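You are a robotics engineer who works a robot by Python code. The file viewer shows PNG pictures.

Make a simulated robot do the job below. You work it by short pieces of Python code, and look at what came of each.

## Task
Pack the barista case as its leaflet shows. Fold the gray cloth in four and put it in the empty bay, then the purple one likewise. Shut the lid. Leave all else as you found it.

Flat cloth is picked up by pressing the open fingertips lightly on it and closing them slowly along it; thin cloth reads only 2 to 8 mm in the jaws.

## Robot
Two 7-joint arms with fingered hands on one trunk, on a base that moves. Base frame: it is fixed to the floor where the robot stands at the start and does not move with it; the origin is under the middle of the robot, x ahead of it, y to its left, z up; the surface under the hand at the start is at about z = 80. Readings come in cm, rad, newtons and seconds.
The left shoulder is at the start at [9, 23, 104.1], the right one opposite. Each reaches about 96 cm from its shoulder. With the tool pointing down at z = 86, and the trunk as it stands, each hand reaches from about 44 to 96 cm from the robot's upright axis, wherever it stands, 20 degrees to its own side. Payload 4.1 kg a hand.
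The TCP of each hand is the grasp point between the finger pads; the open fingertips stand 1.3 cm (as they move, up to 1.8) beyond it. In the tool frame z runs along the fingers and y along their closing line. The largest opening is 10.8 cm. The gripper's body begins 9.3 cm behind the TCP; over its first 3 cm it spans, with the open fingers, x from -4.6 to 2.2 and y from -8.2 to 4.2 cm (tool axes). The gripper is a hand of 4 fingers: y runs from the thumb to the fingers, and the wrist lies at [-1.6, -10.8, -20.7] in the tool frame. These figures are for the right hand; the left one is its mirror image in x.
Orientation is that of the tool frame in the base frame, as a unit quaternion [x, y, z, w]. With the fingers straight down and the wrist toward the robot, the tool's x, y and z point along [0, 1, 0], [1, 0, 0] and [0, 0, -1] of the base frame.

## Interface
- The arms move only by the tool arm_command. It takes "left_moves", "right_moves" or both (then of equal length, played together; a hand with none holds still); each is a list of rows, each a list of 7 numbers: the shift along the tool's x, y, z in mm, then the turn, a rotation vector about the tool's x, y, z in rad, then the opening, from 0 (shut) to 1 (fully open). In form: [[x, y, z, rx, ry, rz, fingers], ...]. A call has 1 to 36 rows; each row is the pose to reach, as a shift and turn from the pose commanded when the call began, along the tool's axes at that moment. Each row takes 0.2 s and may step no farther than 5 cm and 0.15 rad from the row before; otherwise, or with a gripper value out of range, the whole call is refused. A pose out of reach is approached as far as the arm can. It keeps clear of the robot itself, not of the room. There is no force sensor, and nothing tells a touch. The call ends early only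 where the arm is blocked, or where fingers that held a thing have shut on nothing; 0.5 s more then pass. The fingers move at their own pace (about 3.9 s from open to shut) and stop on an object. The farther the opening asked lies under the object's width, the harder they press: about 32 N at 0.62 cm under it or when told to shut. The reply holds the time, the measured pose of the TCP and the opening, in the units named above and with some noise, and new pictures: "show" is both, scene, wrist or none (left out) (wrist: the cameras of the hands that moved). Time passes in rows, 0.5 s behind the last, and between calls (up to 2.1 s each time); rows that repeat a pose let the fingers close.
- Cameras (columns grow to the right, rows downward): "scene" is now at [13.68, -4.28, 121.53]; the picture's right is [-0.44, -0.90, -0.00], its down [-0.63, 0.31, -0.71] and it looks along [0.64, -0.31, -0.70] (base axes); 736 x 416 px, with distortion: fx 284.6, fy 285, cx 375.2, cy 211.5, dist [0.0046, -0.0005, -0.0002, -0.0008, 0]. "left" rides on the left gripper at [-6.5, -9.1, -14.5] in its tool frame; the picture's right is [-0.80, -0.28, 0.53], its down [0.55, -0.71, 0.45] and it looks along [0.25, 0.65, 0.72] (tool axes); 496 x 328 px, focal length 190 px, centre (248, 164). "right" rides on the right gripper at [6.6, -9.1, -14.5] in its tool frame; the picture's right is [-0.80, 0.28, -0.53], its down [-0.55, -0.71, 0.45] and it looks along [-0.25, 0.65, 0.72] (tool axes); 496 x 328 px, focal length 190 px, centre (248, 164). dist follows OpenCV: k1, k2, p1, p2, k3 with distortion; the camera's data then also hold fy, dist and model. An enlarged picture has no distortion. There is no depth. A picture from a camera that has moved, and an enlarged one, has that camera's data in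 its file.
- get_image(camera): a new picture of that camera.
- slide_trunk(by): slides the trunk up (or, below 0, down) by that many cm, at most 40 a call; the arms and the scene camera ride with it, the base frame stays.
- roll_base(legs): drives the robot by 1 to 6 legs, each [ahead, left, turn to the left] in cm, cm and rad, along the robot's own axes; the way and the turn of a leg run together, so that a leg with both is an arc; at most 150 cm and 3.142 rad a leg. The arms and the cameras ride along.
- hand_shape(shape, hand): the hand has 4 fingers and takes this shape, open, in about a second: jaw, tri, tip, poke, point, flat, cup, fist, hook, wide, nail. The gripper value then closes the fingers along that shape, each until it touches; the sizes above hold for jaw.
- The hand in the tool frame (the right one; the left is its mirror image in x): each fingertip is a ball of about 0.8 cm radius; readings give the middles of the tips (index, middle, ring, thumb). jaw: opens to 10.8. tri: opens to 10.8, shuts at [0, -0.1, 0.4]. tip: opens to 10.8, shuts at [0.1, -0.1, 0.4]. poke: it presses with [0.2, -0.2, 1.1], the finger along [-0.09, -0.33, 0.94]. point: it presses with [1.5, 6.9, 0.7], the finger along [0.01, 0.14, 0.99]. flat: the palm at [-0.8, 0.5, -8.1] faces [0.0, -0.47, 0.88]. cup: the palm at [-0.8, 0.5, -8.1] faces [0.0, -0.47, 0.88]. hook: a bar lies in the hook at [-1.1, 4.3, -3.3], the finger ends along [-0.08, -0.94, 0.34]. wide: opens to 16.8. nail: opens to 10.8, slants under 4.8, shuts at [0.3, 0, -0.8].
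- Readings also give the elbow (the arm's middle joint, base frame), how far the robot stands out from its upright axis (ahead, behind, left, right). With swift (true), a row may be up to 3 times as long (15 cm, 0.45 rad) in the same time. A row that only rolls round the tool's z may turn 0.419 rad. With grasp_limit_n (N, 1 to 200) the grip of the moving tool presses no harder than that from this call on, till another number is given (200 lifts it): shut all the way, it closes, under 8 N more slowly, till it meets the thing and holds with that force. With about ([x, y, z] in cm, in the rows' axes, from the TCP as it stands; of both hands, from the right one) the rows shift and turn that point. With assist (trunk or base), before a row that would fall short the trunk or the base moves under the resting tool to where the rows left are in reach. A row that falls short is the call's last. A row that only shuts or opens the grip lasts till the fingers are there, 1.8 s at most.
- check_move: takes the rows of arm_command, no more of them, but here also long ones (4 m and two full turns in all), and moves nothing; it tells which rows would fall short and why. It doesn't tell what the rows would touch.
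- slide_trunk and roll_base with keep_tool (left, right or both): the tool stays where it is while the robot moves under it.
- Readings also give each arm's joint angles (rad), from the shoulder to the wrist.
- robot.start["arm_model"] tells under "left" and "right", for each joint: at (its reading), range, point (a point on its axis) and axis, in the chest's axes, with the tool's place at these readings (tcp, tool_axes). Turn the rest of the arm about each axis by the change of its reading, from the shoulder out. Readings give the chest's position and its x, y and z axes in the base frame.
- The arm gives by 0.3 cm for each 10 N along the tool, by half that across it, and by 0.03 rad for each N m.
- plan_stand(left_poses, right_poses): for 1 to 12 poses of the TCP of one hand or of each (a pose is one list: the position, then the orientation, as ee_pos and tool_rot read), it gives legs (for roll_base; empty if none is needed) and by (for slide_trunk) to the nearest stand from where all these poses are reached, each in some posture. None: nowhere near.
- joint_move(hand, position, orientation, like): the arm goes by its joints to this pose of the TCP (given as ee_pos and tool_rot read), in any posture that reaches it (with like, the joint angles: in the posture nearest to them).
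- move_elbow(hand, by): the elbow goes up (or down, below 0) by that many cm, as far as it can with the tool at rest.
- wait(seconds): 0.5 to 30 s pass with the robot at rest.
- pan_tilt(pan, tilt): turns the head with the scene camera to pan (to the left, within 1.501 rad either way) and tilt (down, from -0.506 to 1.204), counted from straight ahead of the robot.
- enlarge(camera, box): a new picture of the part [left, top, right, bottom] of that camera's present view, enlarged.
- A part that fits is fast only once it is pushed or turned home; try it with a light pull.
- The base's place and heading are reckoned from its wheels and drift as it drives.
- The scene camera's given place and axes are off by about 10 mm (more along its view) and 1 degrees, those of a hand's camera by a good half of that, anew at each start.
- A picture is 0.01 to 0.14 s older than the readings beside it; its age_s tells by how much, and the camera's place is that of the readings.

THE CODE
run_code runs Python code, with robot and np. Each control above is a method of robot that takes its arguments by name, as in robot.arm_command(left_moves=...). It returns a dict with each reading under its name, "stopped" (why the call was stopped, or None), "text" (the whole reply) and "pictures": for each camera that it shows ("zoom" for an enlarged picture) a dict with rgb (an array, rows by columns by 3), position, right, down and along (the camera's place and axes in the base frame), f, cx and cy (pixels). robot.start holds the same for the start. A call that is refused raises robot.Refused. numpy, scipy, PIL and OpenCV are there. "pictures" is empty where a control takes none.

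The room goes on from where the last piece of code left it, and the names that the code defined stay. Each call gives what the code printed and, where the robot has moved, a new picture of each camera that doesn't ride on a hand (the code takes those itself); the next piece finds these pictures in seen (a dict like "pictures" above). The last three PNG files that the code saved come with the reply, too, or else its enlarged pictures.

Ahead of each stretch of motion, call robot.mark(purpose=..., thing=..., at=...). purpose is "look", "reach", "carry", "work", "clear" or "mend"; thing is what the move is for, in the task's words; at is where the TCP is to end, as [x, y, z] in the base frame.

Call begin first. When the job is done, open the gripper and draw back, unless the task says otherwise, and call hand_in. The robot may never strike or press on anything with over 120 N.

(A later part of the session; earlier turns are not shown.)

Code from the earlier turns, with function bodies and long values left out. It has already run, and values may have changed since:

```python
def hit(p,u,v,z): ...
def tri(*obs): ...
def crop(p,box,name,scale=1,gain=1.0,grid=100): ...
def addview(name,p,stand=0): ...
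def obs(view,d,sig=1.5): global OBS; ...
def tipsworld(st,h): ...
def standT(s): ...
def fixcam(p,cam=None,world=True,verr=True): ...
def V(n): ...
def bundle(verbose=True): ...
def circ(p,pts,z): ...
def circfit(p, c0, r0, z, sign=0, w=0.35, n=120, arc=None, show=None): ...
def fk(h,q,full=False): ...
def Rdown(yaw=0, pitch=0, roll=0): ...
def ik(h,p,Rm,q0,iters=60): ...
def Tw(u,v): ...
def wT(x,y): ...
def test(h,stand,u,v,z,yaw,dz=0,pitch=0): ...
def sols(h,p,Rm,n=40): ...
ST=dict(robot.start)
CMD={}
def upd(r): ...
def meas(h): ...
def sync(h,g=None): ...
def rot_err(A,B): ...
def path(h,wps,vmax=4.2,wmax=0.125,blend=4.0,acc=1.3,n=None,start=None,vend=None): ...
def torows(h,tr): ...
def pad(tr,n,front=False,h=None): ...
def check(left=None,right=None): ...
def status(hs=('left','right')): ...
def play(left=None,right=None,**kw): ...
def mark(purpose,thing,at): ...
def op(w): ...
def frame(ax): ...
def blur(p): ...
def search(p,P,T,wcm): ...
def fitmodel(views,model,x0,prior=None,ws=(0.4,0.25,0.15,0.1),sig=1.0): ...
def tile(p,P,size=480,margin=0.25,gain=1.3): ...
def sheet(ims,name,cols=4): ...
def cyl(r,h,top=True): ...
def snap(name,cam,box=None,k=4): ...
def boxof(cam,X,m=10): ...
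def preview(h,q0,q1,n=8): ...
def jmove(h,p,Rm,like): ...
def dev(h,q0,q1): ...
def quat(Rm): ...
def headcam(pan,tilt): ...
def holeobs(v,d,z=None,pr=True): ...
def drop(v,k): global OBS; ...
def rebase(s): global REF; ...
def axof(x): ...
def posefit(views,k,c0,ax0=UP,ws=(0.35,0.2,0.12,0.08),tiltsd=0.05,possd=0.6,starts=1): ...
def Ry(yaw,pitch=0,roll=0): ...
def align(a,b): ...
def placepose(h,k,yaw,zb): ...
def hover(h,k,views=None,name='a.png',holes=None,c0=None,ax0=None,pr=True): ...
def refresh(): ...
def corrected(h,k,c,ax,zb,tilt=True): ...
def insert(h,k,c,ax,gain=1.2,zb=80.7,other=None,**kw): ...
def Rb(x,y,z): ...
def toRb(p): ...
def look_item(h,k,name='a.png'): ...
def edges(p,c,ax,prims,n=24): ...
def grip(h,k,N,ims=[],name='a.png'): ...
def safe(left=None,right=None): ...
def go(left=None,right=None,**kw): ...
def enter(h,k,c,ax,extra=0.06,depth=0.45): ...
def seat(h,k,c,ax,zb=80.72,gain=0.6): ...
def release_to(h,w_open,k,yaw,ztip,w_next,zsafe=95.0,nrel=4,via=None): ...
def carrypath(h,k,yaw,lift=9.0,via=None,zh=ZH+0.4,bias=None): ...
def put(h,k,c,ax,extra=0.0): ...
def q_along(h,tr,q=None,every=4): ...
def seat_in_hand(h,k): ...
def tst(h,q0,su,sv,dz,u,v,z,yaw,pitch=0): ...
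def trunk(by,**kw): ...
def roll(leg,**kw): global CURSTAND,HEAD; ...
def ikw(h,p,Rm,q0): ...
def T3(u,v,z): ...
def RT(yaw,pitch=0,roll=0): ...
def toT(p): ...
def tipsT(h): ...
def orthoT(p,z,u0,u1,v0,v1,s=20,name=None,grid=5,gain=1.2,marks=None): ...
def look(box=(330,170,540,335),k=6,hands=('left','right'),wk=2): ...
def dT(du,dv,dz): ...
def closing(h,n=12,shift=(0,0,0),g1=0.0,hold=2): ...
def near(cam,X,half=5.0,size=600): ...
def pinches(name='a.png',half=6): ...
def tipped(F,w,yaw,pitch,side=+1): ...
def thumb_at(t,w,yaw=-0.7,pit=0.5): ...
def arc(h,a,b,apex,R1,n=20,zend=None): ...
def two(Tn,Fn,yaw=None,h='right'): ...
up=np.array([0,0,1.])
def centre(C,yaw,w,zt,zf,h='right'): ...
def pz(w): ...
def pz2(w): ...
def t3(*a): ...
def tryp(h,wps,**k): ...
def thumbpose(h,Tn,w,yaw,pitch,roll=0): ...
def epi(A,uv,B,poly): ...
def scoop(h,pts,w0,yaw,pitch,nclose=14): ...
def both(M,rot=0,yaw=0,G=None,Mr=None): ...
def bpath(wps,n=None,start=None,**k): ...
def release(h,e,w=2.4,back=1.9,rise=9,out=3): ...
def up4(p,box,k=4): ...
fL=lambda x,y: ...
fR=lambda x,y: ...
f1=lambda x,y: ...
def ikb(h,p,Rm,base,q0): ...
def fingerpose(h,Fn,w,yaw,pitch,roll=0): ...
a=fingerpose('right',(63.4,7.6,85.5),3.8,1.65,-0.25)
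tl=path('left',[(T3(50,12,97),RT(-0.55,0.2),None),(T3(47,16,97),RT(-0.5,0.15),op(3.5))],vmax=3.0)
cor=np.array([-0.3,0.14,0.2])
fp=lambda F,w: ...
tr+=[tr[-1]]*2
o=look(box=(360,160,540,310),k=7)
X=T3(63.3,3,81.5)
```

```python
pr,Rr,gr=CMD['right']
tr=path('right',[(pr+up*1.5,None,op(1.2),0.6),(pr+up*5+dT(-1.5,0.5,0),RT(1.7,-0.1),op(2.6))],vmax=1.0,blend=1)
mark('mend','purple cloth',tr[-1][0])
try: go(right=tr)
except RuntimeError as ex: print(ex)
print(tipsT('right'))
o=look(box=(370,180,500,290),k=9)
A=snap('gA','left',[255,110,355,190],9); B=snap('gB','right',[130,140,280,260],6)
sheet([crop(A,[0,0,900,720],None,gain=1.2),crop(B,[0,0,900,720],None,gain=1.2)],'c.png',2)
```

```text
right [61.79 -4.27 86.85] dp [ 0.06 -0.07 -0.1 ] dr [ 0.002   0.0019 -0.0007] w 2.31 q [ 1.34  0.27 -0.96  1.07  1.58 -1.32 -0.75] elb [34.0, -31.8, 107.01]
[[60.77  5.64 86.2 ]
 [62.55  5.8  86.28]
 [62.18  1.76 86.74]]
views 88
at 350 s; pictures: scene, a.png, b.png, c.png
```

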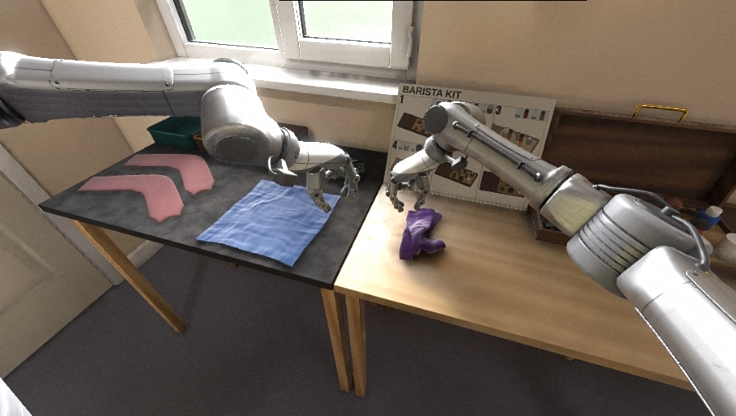

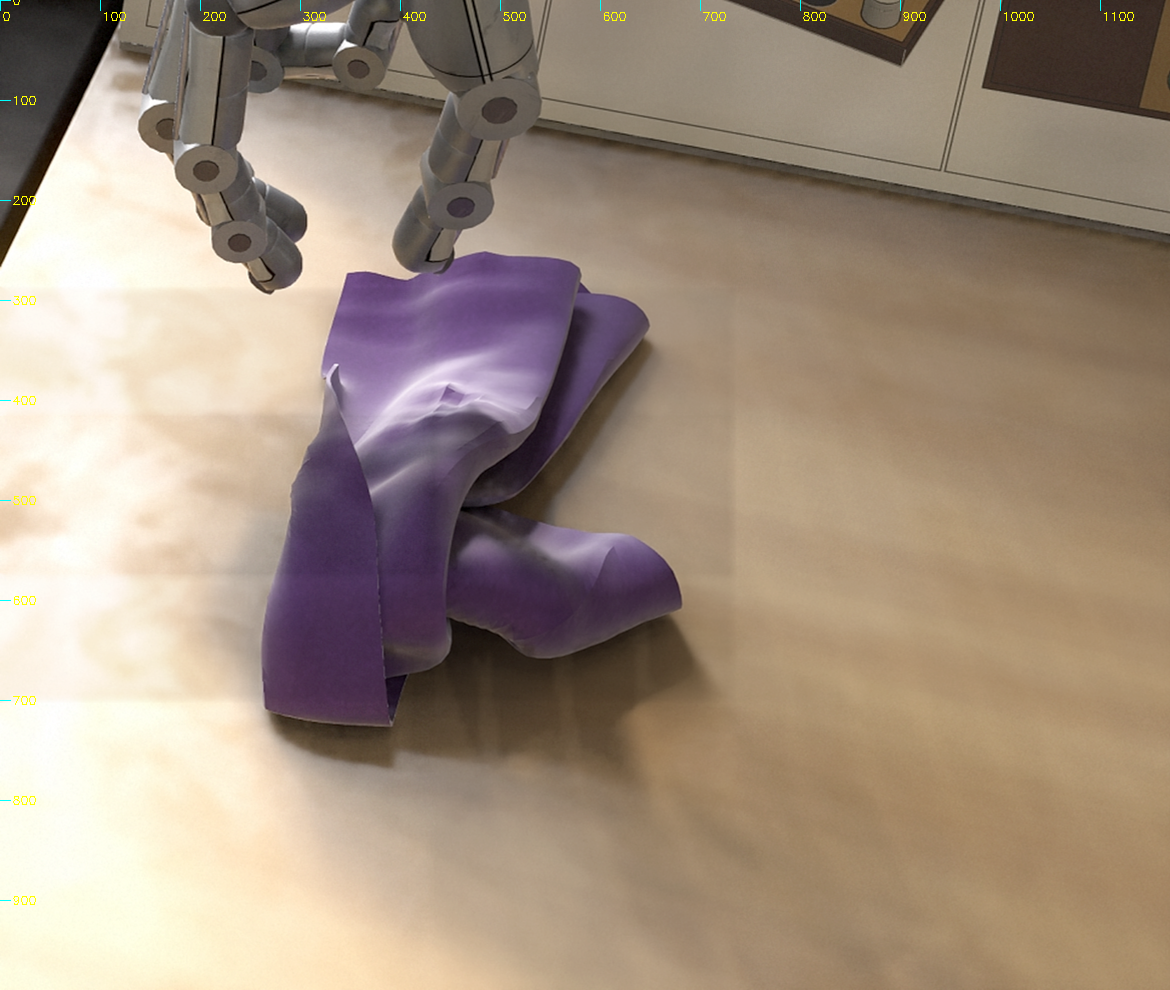

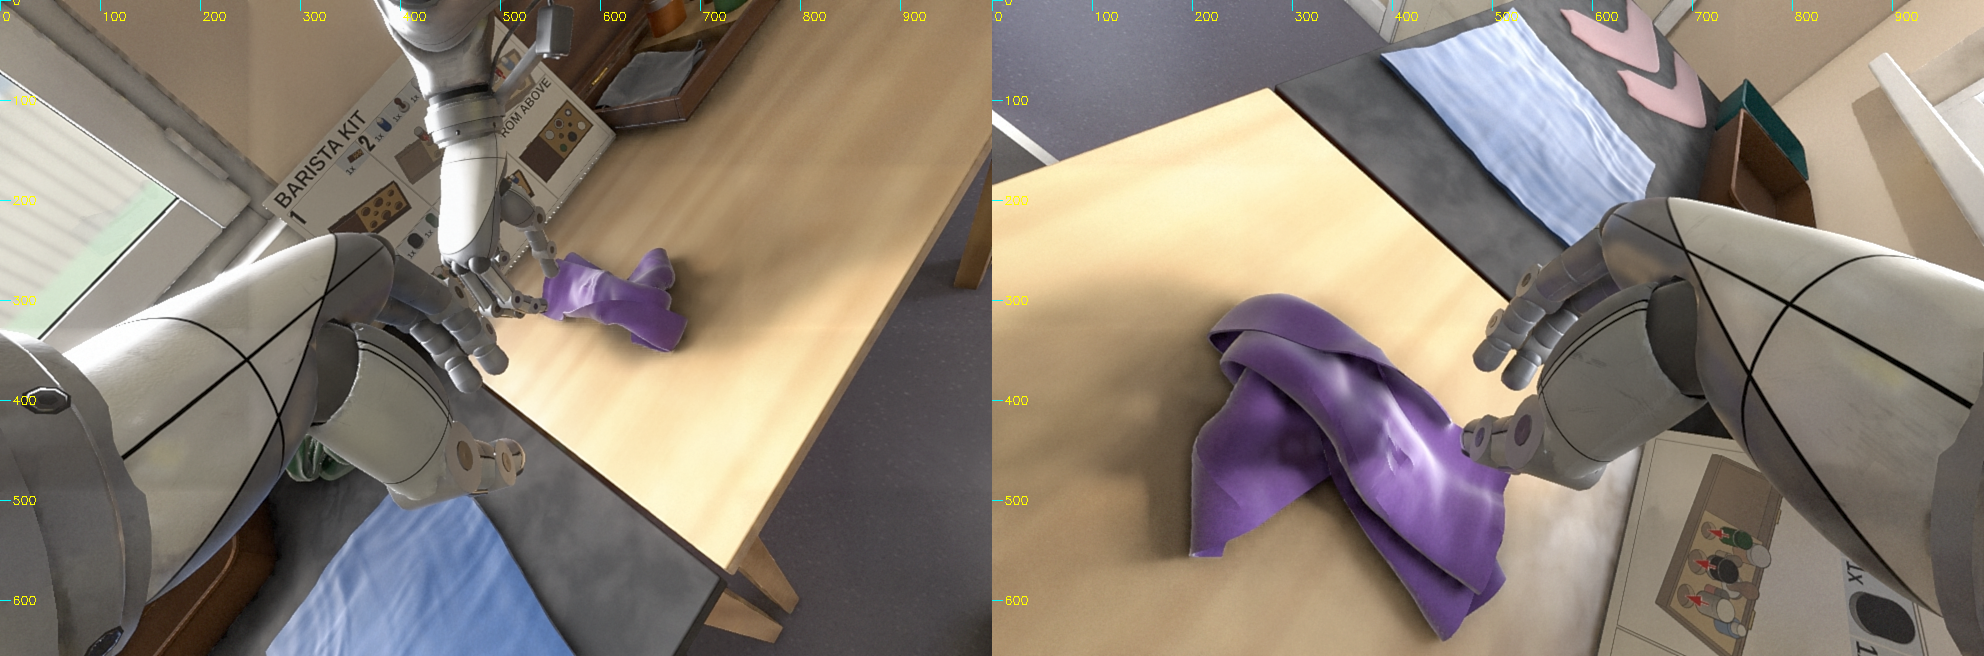

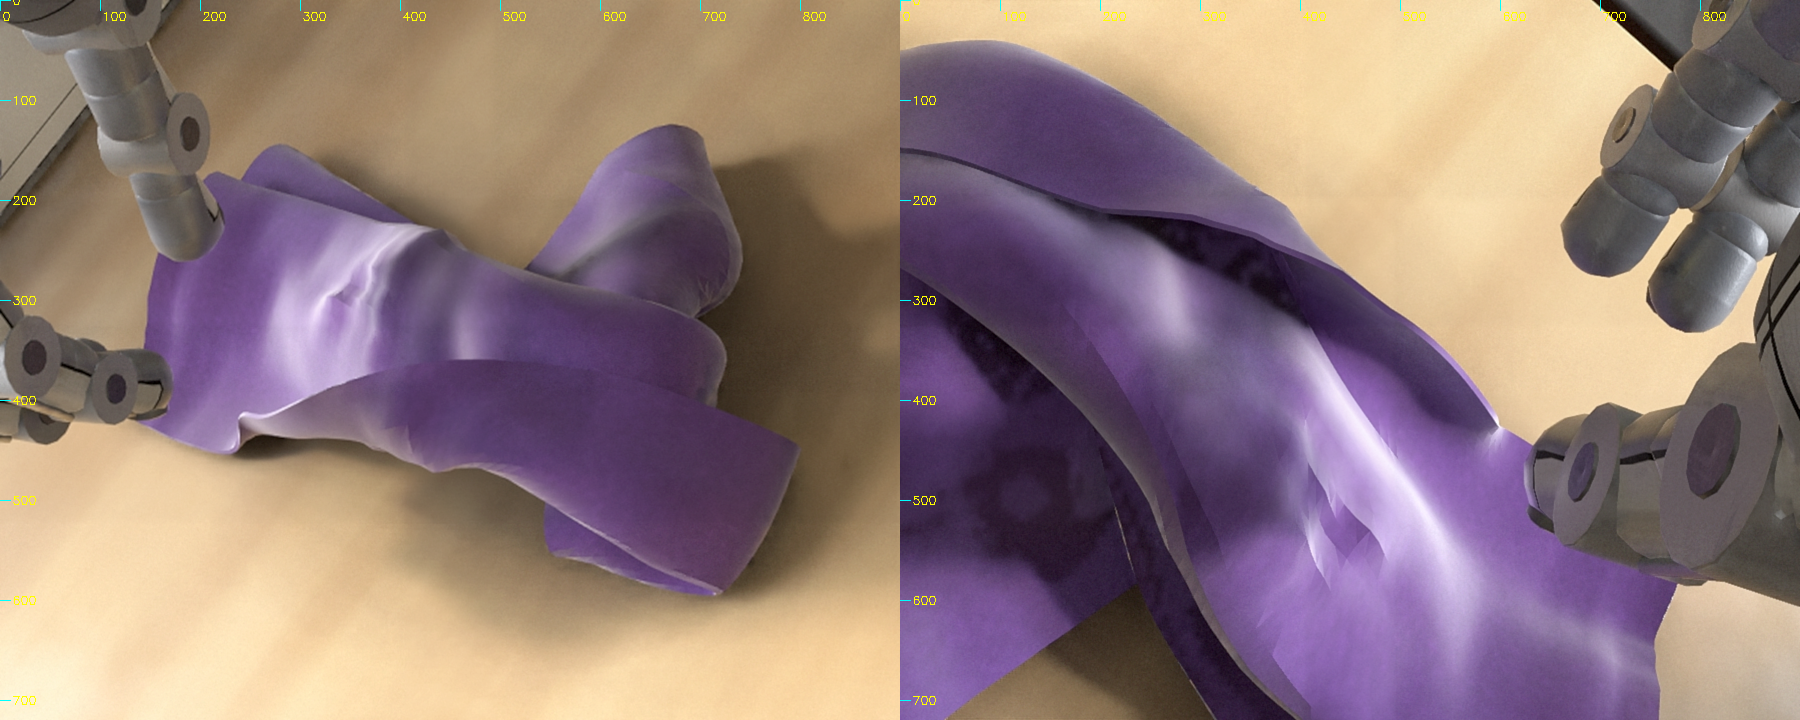

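```python
polyB=[(598,428),(575,395),(545,358),(500,320),(450,278),(400,252),(350,232),(290,217),(200,212),(100,180),(0,150)]
for uv in [(240,415),(270,413),(300,402),(335,385),(370,370),(410,362),(470,359),(550,364)]:
    print(uv,epi(A,uv,B,polyB))
polyS=[(335,365),(342,405),(352,440),(365,475),(374,520),(380,600)]
for uv in [(240,415),(270,413),(300,402),(335,385),(370,370),(410,362)]:
    print('s',uv,epi(A,uv,o['s'],polyS))
for uv in [(260,437),(300,438),(350,440),(400,455),(435,470)]: print(uv,[toT(hit(A,*uv,z)).round(1).tolist() for z in (80.5,81.5,82.5)])
```

```text
(240, 415) (0.05, array([61.97,  3.66, 81.63]))
(270, 413) (0.0, array([60.56,  3.65, 82.36]))
(300, 402) (0.0, array([59.31,  3.44, 83.09]))
(335, 385) (0.0, array([58.01,  3.12, 83.89]))
(370, 370) (0.0, array([56.99,  2.75, 84.4 ]))
(410, 362) (0.01, array([56.08,  2.38, 84.58]))
(470, 359) (0.0, array([54.96,  1.82, 84.41]))
(550, 364) (0.01, array([53.61,  1.19, 83.95]))
s (240, 415) (0.04, array([61.78,  3.77, 81.83]))
s (270, 413) (0.01, array([60.83,  3.53, 82.08]))
s (300, 402) (0.01, array([59.64,  3.28, 82.74]))
s (335, 385) (0.01, array([58.21,  3.02, 83.68]))
s (370, 370) (0.0, array([57.03,  2.73, 84.35]))
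s (410, 362) (0.0, array([56.04,  2.4 , 84.61]))
(260, 437) [[62.1, 3.6, 80.5], [61.2, 4.0, 81.5], [60.2, 4.4, 82.5]]
(300, 438) [[61.0, 3.2, 80.5], [60.1, 3.6, 81.5], [59.2, 4.0, 82.5]]
(350, 440) [[59.7, 2.8, 80.5], [58.8, 3.2, 81.5], [57.9, 3.6, 82.5]]
(400, 455) [[58.2, 2.7, 80.5], [57.4, 3.2, 81.5], [56.5, 3.6, 82.5]]
(435, 470) [[57.1, 2.8, 80.5], [56.3, 3.2, 81.5], [55.5, 3.6, 82.5]]
at 350 s; pictures: none, as the robot has not moved
```

```python
import inspect, time
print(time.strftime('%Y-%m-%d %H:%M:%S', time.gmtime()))
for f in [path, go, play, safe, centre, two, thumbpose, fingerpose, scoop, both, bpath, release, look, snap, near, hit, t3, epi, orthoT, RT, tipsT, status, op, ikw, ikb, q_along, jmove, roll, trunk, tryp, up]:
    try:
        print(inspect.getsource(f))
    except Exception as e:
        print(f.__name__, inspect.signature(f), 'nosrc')
o=look((360,160,540,310),7)
status()
```

```text
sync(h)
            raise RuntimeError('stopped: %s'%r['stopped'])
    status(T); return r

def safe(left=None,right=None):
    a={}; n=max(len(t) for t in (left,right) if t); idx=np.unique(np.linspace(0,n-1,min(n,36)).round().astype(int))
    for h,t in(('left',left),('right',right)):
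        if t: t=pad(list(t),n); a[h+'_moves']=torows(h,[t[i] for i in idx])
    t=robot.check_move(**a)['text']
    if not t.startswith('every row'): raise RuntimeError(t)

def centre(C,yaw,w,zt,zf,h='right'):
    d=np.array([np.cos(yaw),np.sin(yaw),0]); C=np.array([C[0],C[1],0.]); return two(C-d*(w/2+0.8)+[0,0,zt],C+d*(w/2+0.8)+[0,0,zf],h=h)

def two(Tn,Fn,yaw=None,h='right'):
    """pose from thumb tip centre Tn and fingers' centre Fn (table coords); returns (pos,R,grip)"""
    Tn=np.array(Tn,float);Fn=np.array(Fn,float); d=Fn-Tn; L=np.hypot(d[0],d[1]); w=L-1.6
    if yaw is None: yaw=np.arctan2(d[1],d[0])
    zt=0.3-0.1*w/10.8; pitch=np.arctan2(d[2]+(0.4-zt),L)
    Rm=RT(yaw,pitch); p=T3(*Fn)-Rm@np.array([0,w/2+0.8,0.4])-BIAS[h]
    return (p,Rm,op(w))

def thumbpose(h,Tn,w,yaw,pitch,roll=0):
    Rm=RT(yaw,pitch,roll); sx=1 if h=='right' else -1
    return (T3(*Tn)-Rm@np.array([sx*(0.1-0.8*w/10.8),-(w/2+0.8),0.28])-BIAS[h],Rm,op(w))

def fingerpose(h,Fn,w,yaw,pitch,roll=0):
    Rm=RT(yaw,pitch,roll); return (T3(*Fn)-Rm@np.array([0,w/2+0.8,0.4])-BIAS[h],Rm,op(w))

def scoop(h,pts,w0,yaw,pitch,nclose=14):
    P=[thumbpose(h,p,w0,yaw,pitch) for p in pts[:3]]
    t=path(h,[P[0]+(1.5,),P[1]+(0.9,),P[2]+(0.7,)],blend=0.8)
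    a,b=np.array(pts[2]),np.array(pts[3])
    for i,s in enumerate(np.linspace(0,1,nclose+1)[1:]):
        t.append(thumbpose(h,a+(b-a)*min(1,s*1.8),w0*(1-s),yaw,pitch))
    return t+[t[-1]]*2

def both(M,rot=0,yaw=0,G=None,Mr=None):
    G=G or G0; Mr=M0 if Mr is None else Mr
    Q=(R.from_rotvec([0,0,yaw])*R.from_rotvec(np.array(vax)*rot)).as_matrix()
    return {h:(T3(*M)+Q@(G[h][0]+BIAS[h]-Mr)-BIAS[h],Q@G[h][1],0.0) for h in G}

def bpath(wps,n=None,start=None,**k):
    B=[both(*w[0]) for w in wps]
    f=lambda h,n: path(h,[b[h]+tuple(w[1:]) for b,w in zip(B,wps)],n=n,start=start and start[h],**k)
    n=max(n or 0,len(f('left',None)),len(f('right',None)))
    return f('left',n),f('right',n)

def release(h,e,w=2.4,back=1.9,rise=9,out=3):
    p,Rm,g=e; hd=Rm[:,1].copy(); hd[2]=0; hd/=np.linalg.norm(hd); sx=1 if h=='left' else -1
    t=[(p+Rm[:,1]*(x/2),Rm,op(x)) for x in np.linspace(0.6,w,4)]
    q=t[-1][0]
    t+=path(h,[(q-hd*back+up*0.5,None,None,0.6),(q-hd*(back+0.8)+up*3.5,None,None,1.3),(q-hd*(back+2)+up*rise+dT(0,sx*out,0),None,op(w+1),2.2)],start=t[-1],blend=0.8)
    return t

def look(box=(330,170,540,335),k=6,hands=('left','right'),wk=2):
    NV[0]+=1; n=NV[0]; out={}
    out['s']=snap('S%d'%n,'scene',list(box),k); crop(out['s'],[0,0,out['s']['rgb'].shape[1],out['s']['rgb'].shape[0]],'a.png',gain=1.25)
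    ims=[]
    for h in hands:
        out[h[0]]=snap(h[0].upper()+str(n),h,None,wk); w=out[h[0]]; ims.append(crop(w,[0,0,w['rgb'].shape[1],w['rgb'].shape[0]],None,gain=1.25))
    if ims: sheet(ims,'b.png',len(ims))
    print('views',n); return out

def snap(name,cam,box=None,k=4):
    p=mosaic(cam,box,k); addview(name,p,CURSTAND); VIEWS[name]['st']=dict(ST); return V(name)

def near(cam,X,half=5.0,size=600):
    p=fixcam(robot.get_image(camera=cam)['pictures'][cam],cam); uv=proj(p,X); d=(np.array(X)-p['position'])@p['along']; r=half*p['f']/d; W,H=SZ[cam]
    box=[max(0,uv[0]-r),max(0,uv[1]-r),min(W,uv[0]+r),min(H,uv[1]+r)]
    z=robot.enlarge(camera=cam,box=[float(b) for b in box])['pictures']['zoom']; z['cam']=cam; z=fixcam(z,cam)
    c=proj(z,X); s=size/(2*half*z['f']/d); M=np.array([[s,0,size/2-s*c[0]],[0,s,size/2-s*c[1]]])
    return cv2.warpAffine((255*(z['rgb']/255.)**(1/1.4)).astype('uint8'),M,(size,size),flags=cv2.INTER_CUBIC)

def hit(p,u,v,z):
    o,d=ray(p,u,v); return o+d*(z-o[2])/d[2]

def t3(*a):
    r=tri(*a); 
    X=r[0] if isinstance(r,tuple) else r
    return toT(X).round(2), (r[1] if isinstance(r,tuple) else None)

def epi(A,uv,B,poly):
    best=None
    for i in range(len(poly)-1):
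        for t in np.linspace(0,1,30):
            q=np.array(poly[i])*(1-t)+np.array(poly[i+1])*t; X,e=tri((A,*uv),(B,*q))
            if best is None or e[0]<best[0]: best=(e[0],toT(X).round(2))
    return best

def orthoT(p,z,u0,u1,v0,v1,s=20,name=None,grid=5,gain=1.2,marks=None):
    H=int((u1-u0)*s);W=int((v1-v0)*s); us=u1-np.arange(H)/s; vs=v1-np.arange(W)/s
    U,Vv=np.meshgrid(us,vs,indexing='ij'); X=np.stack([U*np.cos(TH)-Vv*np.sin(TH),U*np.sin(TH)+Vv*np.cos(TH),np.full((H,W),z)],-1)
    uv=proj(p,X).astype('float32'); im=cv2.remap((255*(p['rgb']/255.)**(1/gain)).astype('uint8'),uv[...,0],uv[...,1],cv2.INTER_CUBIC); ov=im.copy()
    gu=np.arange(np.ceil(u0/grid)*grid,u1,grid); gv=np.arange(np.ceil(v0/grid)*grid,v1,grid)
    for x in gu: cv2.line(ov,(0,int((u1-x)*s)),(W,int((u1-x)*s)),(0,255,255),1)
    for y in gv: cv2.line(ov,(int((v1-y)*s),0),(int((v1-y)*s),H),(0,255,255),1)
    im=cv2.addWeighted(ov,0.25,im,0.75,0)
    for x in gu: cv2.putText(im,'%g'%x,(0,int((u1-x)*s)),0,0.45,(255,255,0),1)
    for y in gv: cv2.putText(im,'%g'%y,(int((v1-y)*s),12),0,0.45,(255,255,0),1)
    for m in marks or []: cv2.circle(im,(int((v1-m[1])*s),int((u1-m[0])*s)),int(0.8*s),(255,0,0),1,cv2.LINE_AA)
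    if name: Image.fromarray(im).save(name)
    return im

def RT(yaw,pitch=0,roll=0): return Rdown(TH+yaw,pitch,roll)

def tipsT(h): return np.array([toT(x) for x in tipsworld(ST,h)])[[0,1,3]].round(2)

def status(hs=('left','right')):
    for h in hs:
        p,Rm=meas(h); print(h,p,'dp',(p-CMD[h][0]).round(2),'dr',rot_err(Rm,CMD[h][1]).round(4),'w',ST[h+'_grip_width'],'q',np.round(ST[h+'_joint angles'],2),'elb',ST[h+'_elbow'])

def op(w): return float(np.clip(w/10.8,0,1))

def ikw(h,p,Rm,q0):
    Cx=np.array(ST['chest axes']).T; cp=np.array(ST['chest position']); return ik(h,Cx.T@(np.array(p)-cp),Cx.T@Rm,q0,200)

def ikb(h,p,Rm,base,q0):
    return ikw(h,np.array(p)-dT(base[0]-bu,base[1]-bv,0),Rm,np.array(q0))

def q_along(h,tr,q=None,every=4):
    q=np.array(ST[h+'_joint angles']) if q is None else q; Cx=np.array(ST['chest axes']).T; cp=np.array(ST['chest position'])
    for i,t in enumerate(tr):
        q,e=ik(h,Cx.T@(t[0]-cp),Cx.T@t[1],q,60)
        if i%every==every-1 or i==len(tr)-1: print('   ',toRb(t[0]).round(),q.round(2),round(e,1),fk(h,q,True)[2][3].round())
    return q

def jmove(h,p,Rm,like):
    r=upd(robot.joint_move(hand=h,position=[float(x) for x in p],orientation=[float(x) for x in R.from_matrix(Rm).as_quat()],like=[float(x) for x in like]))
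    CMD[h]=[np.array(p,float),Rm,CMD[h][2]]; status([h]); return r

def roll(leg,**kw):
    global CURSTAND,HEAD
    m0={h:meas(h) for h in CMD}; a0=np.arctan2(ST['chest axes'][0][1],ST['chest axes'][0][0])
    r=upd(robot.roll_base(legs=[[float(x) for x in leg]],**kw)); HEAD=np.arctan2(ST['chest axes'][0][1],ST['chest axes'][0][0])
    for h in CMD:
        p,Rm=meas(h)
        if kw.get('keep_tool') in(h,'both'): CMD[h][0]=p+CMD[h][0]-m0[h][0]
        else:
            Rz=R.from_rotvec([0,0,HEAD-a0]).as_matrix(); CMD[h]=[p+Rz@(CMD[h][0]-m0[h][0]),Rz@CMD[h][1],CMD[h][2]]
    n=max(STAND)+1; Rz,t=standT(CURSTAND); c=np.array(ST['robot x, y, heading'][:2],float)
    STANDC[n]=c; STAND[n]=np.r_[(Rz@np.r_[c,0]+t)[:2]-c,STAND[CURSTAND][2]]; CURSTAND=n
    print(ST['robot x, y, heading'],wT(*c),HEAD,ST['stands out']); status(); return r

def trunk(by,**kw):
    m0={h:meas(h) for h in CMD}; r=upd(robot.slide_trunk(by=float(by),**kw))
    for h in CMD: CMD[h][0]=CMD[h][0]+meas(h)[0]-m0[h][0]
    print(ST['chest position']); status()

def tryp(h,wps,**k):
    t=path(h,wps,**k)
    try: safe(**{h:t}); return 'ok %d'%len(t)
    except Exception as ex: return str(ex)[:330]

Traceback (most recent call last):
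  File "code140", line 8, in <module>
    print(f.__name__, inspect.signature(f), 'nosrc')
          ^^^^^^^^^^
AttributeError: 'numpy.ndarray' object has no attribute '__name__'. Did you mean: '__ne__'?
at 350 s; pictures: none, as the robot has not moved
```

```python
o=look((360,160,540,310),7)
status()
```

```text
views 89
left [48.38  9.84 97.4 ] dp [-0.3  0.1  0.4] dr [-0.0034  0.0021 -0.0069] w 3.46 q [ 1.39  1.48 -1.31  2.11 -1.84  0.74 -2.52] elb [24.0, 48.8, 122.7]
right [61.79 -4.27 86.85] dp [ 0.06 -0.07 -0.1 ] dr [ 0.002   0.0019 -0.0007] w 2.31 q [ 1.34  0.27 -0.96  1.07  1.58 -1.32 -0.75] elb [34.0, -31.8, 107.01]
at 350 s; pictures: a.png, b.png
```

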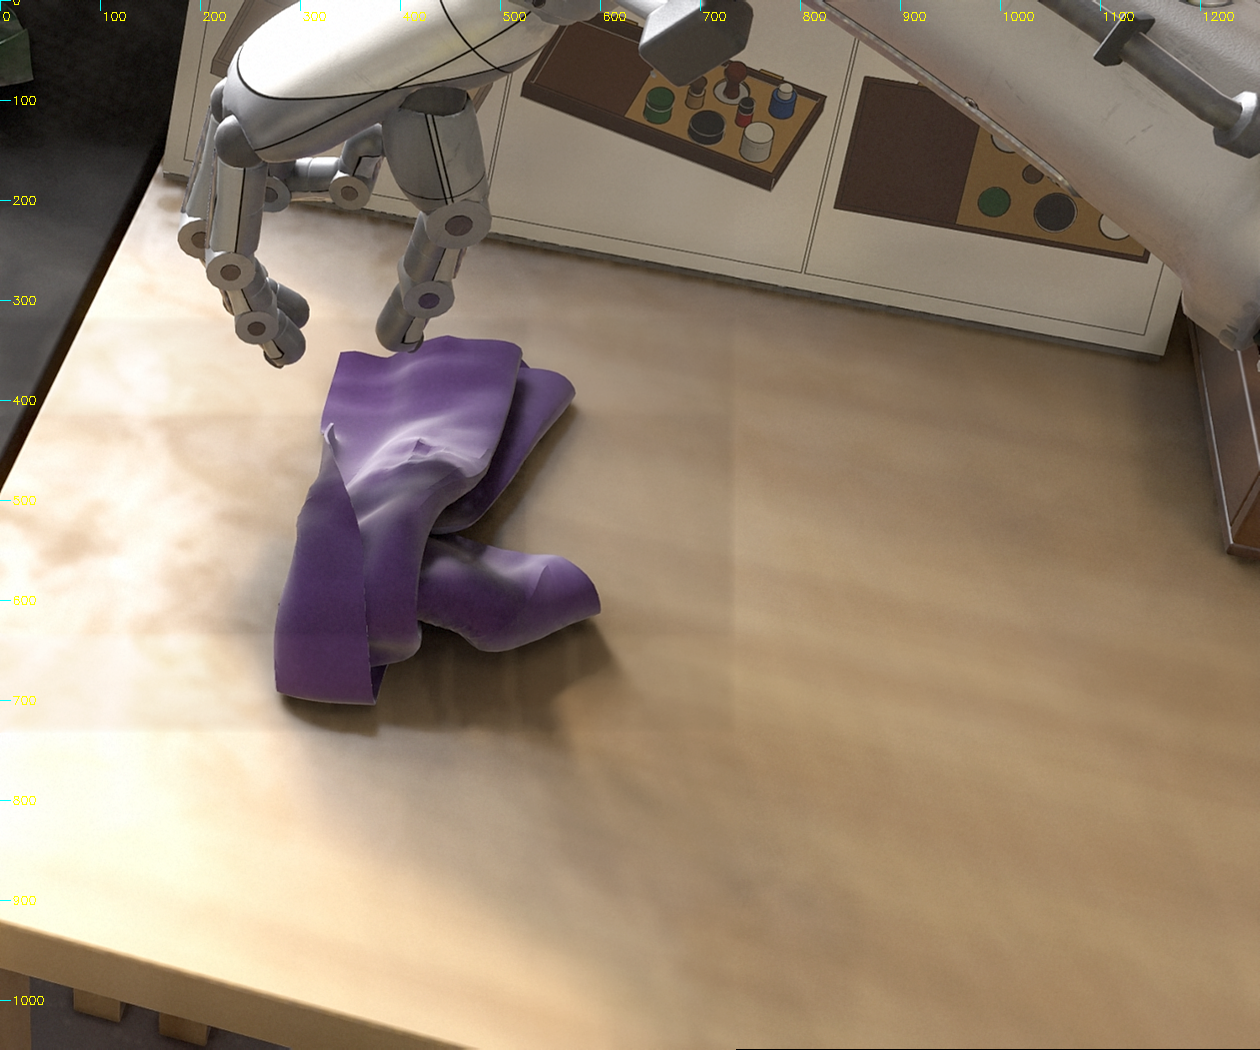

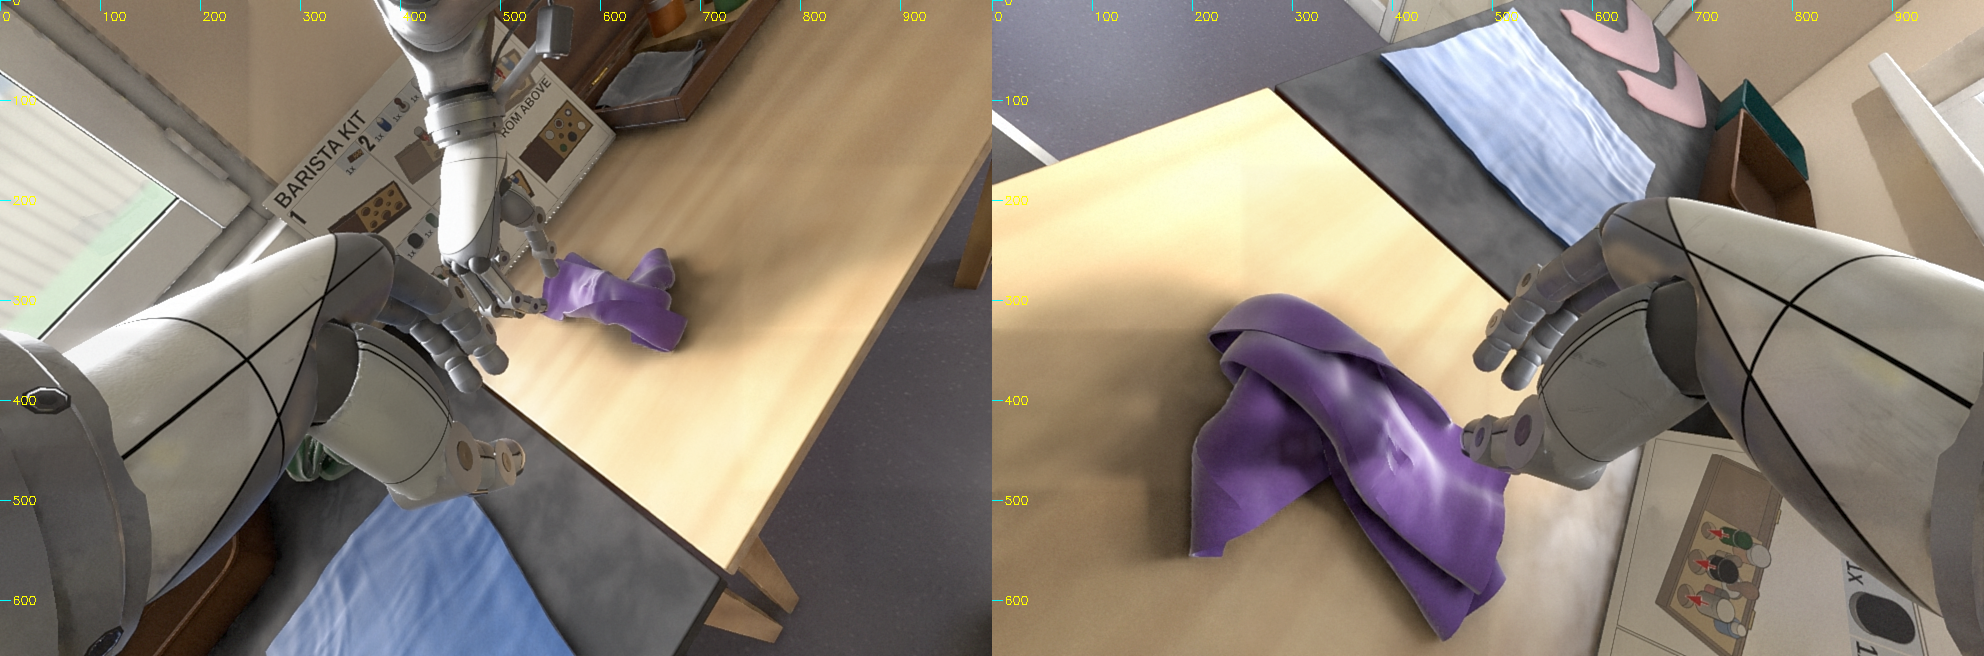

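```python
yw=1.75
e=thumbpose('right',(59.2,1.85,82.55),2.4,yw,-0.1)
e1=thumbpose('right',(59.3,1.8,85.3),2.4,yw,-0.1)
t=path('right',[e1+(1.5,),e+(0.9,)],blend=1.0)
mark('reach','purple cloth',e[0])
go(right=t)
print(tipsT('right'))
o=look((360,160,540,310),7)
X=T3(59.2,3,82.5)
sheet([near(c,X,5,700) for c in ('scene','left','right')],'c.png',3)
```

```text
right [58.84 -4.03 82.5 ] dp [ 0.08 -0.17 -0.08] dr [-0.0022  0.0021 -0.0046] w 2.34 q [ 1.25  0.29 -0.99  1.2   1.53 -1.28 -0.73] elb [33.0, -33.5, 103.7]
[[57.73  5.44 81.84]
 [59.5   5.68 81.92]
 [59.33  1.77 82.35]]
views 90
at 352 s; pictures: scene, a.png, b.png
```

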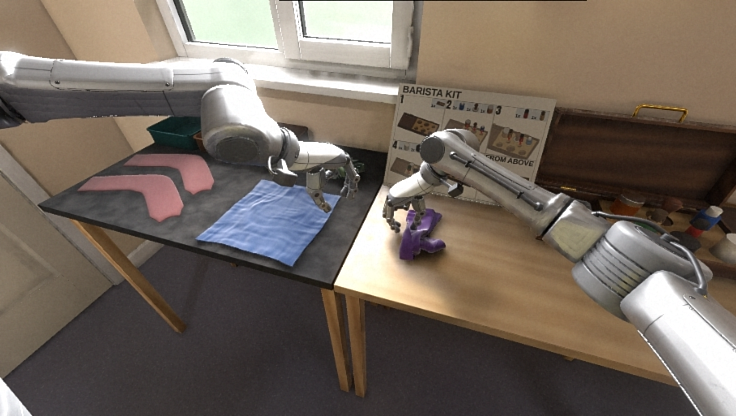

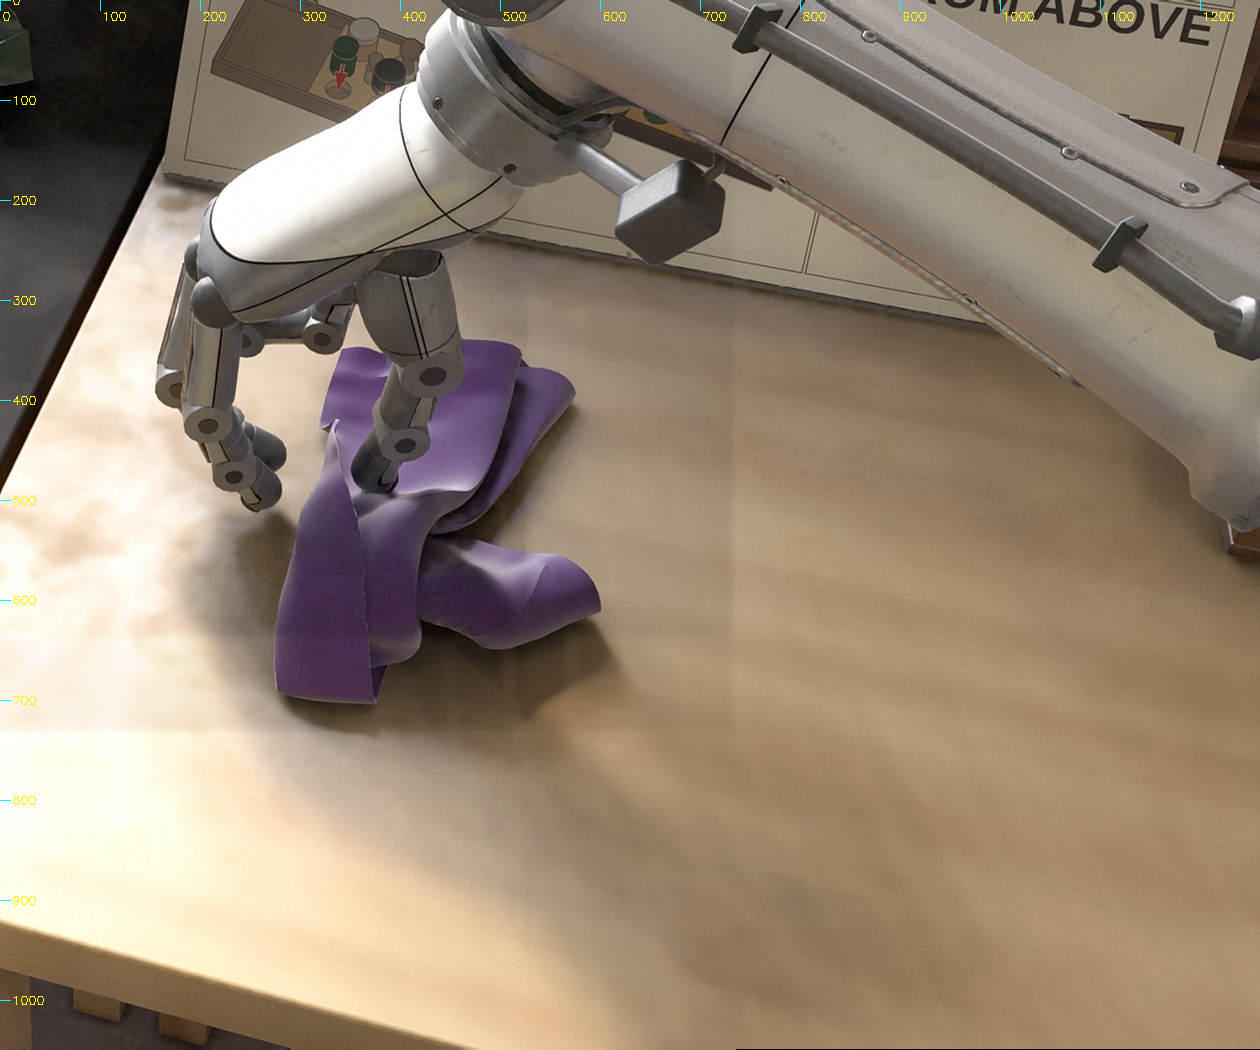

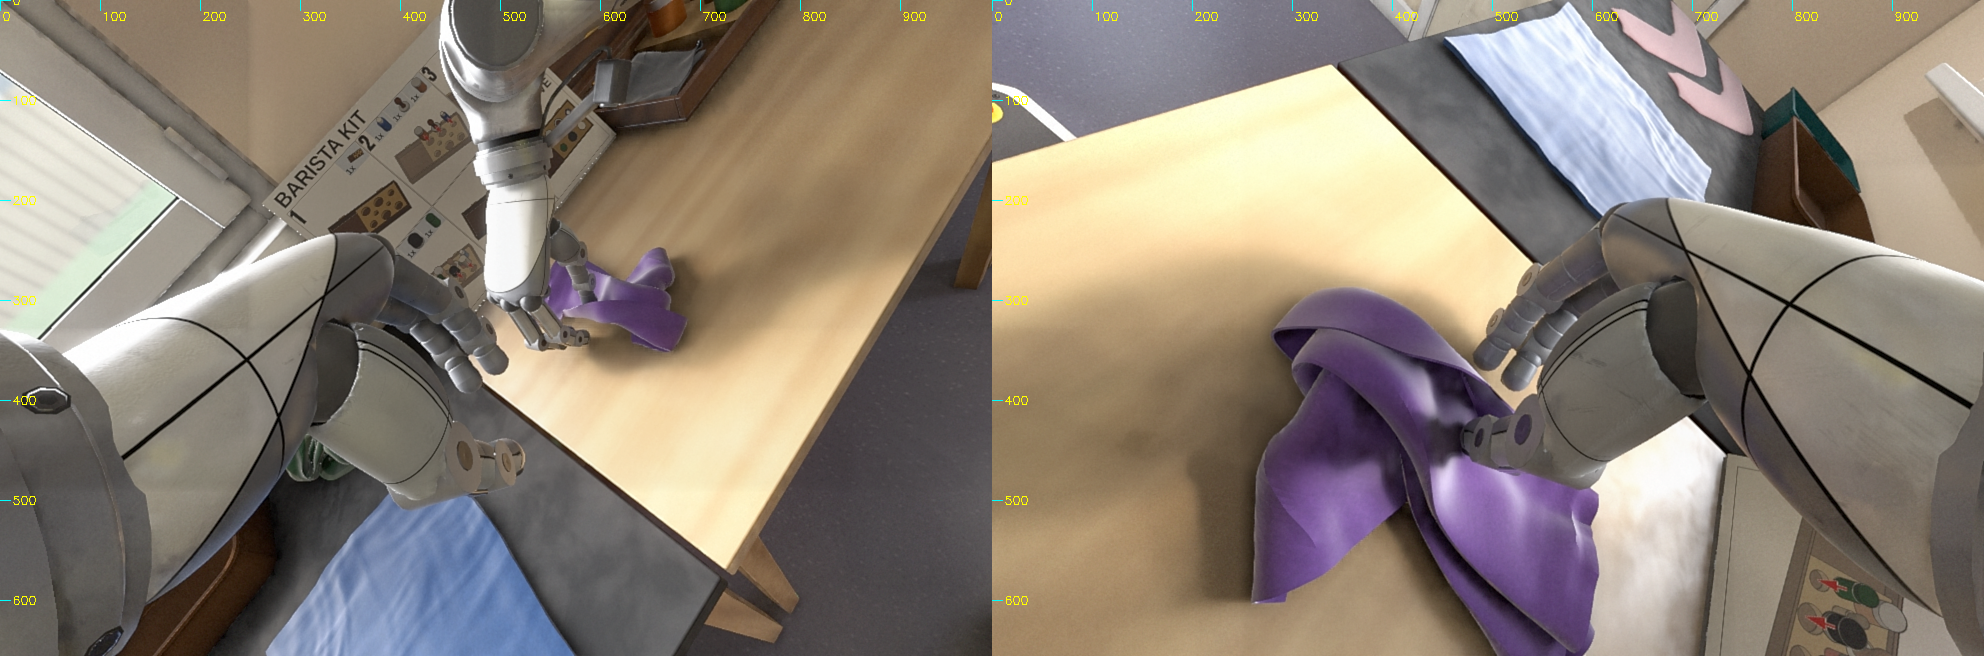

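View c.png

```text
The path c.png is not an absolute path, it should start with `/`. Maybe you meant /c.png?
```

```python
X=T3(59.2,3,82.5)
sheet([near(c,X,5,660) for c in ('scene','left','right')],'c.png',3)
import os; print(os.getcwd())
```

```text
/workdir/runs/start0
at 352 s; pictures: c.png
```

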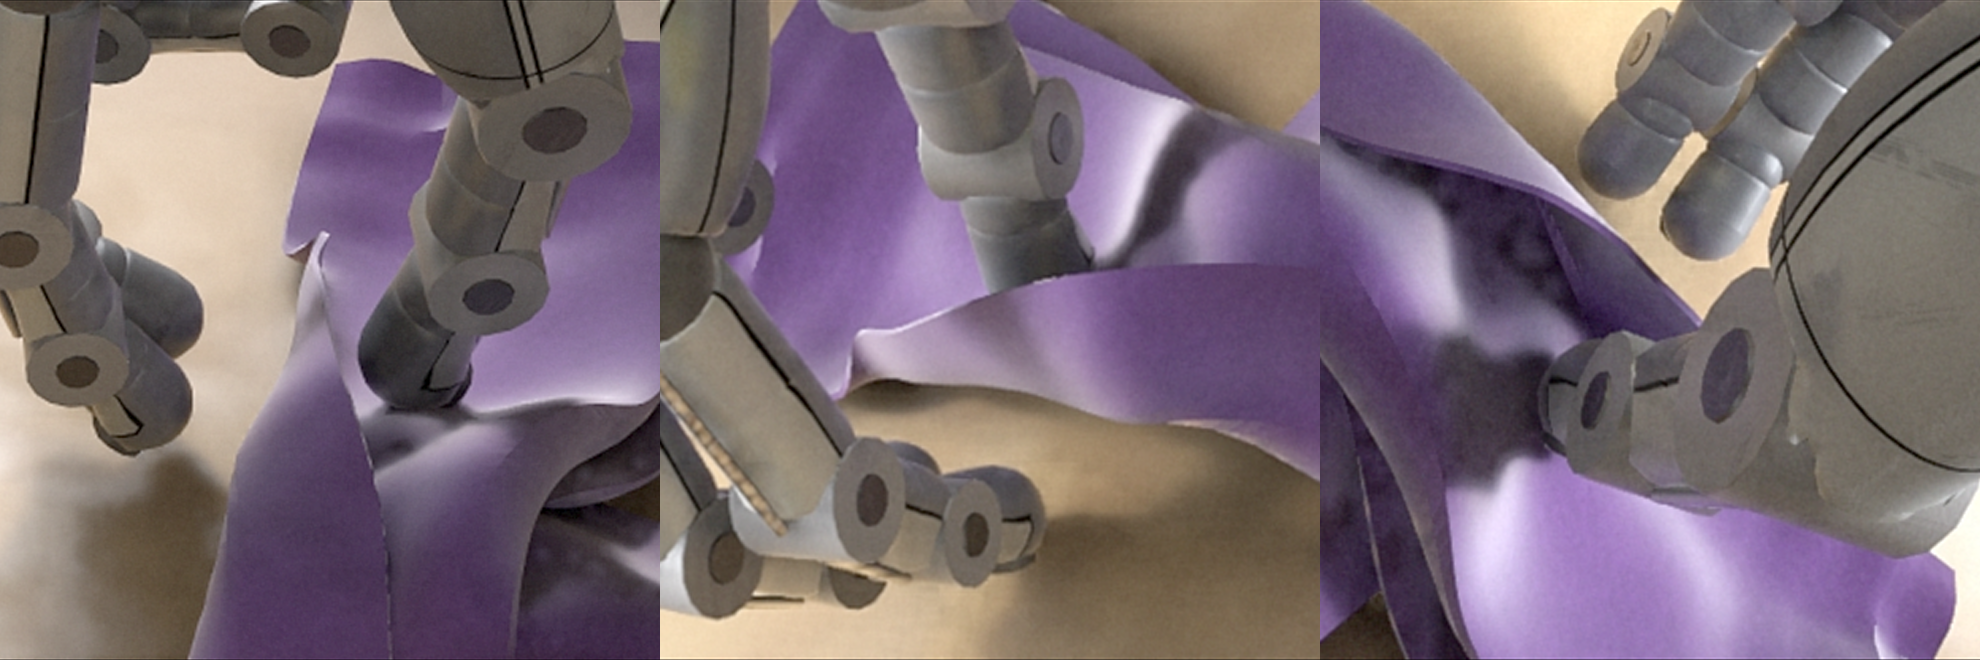

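```python
t=[]
for s in np.linspace(0,1,7)[1:]:
    t.append(thumbpose('right',(59.2-0.1*s,1.85+0.55*s,82.55+0.0*s),2.4*(1-s),yw,-0.1))
t+= [t[-1]]*2
p0=t[-1]
t+=path('right',[(p0[0]+up*6+dT(-0.5,0,0),None,0.0,1.4)],start=p0)
mark('work','purple cloth',t[-1][0])
go(right=t)
print(tipsT('right'))
o=look((360,140,540,290),7)
X=meas('right')[0]
sheet([near(c,X,6,660) for c in ('scene','left','right')],'c.png',3)
```

```text
right [58.54 -4.49 88.56] dp [ 0.07 -0.07 -0.14] dr [-0.0022  0.0021 -0.0046] w 0.0 q [ 1.32  0.34 -0.96  1.27  1.58 -1.34 -0.66] elb [33.6, -34.8, 106.8]
[[57.54  3.34 88.  ]
 [59.31  3.35 88.1 ]
 [58.59  2.22 88.32]]
views 91
at 356 s; pictures: scene, a.png, b.png, c.png
```

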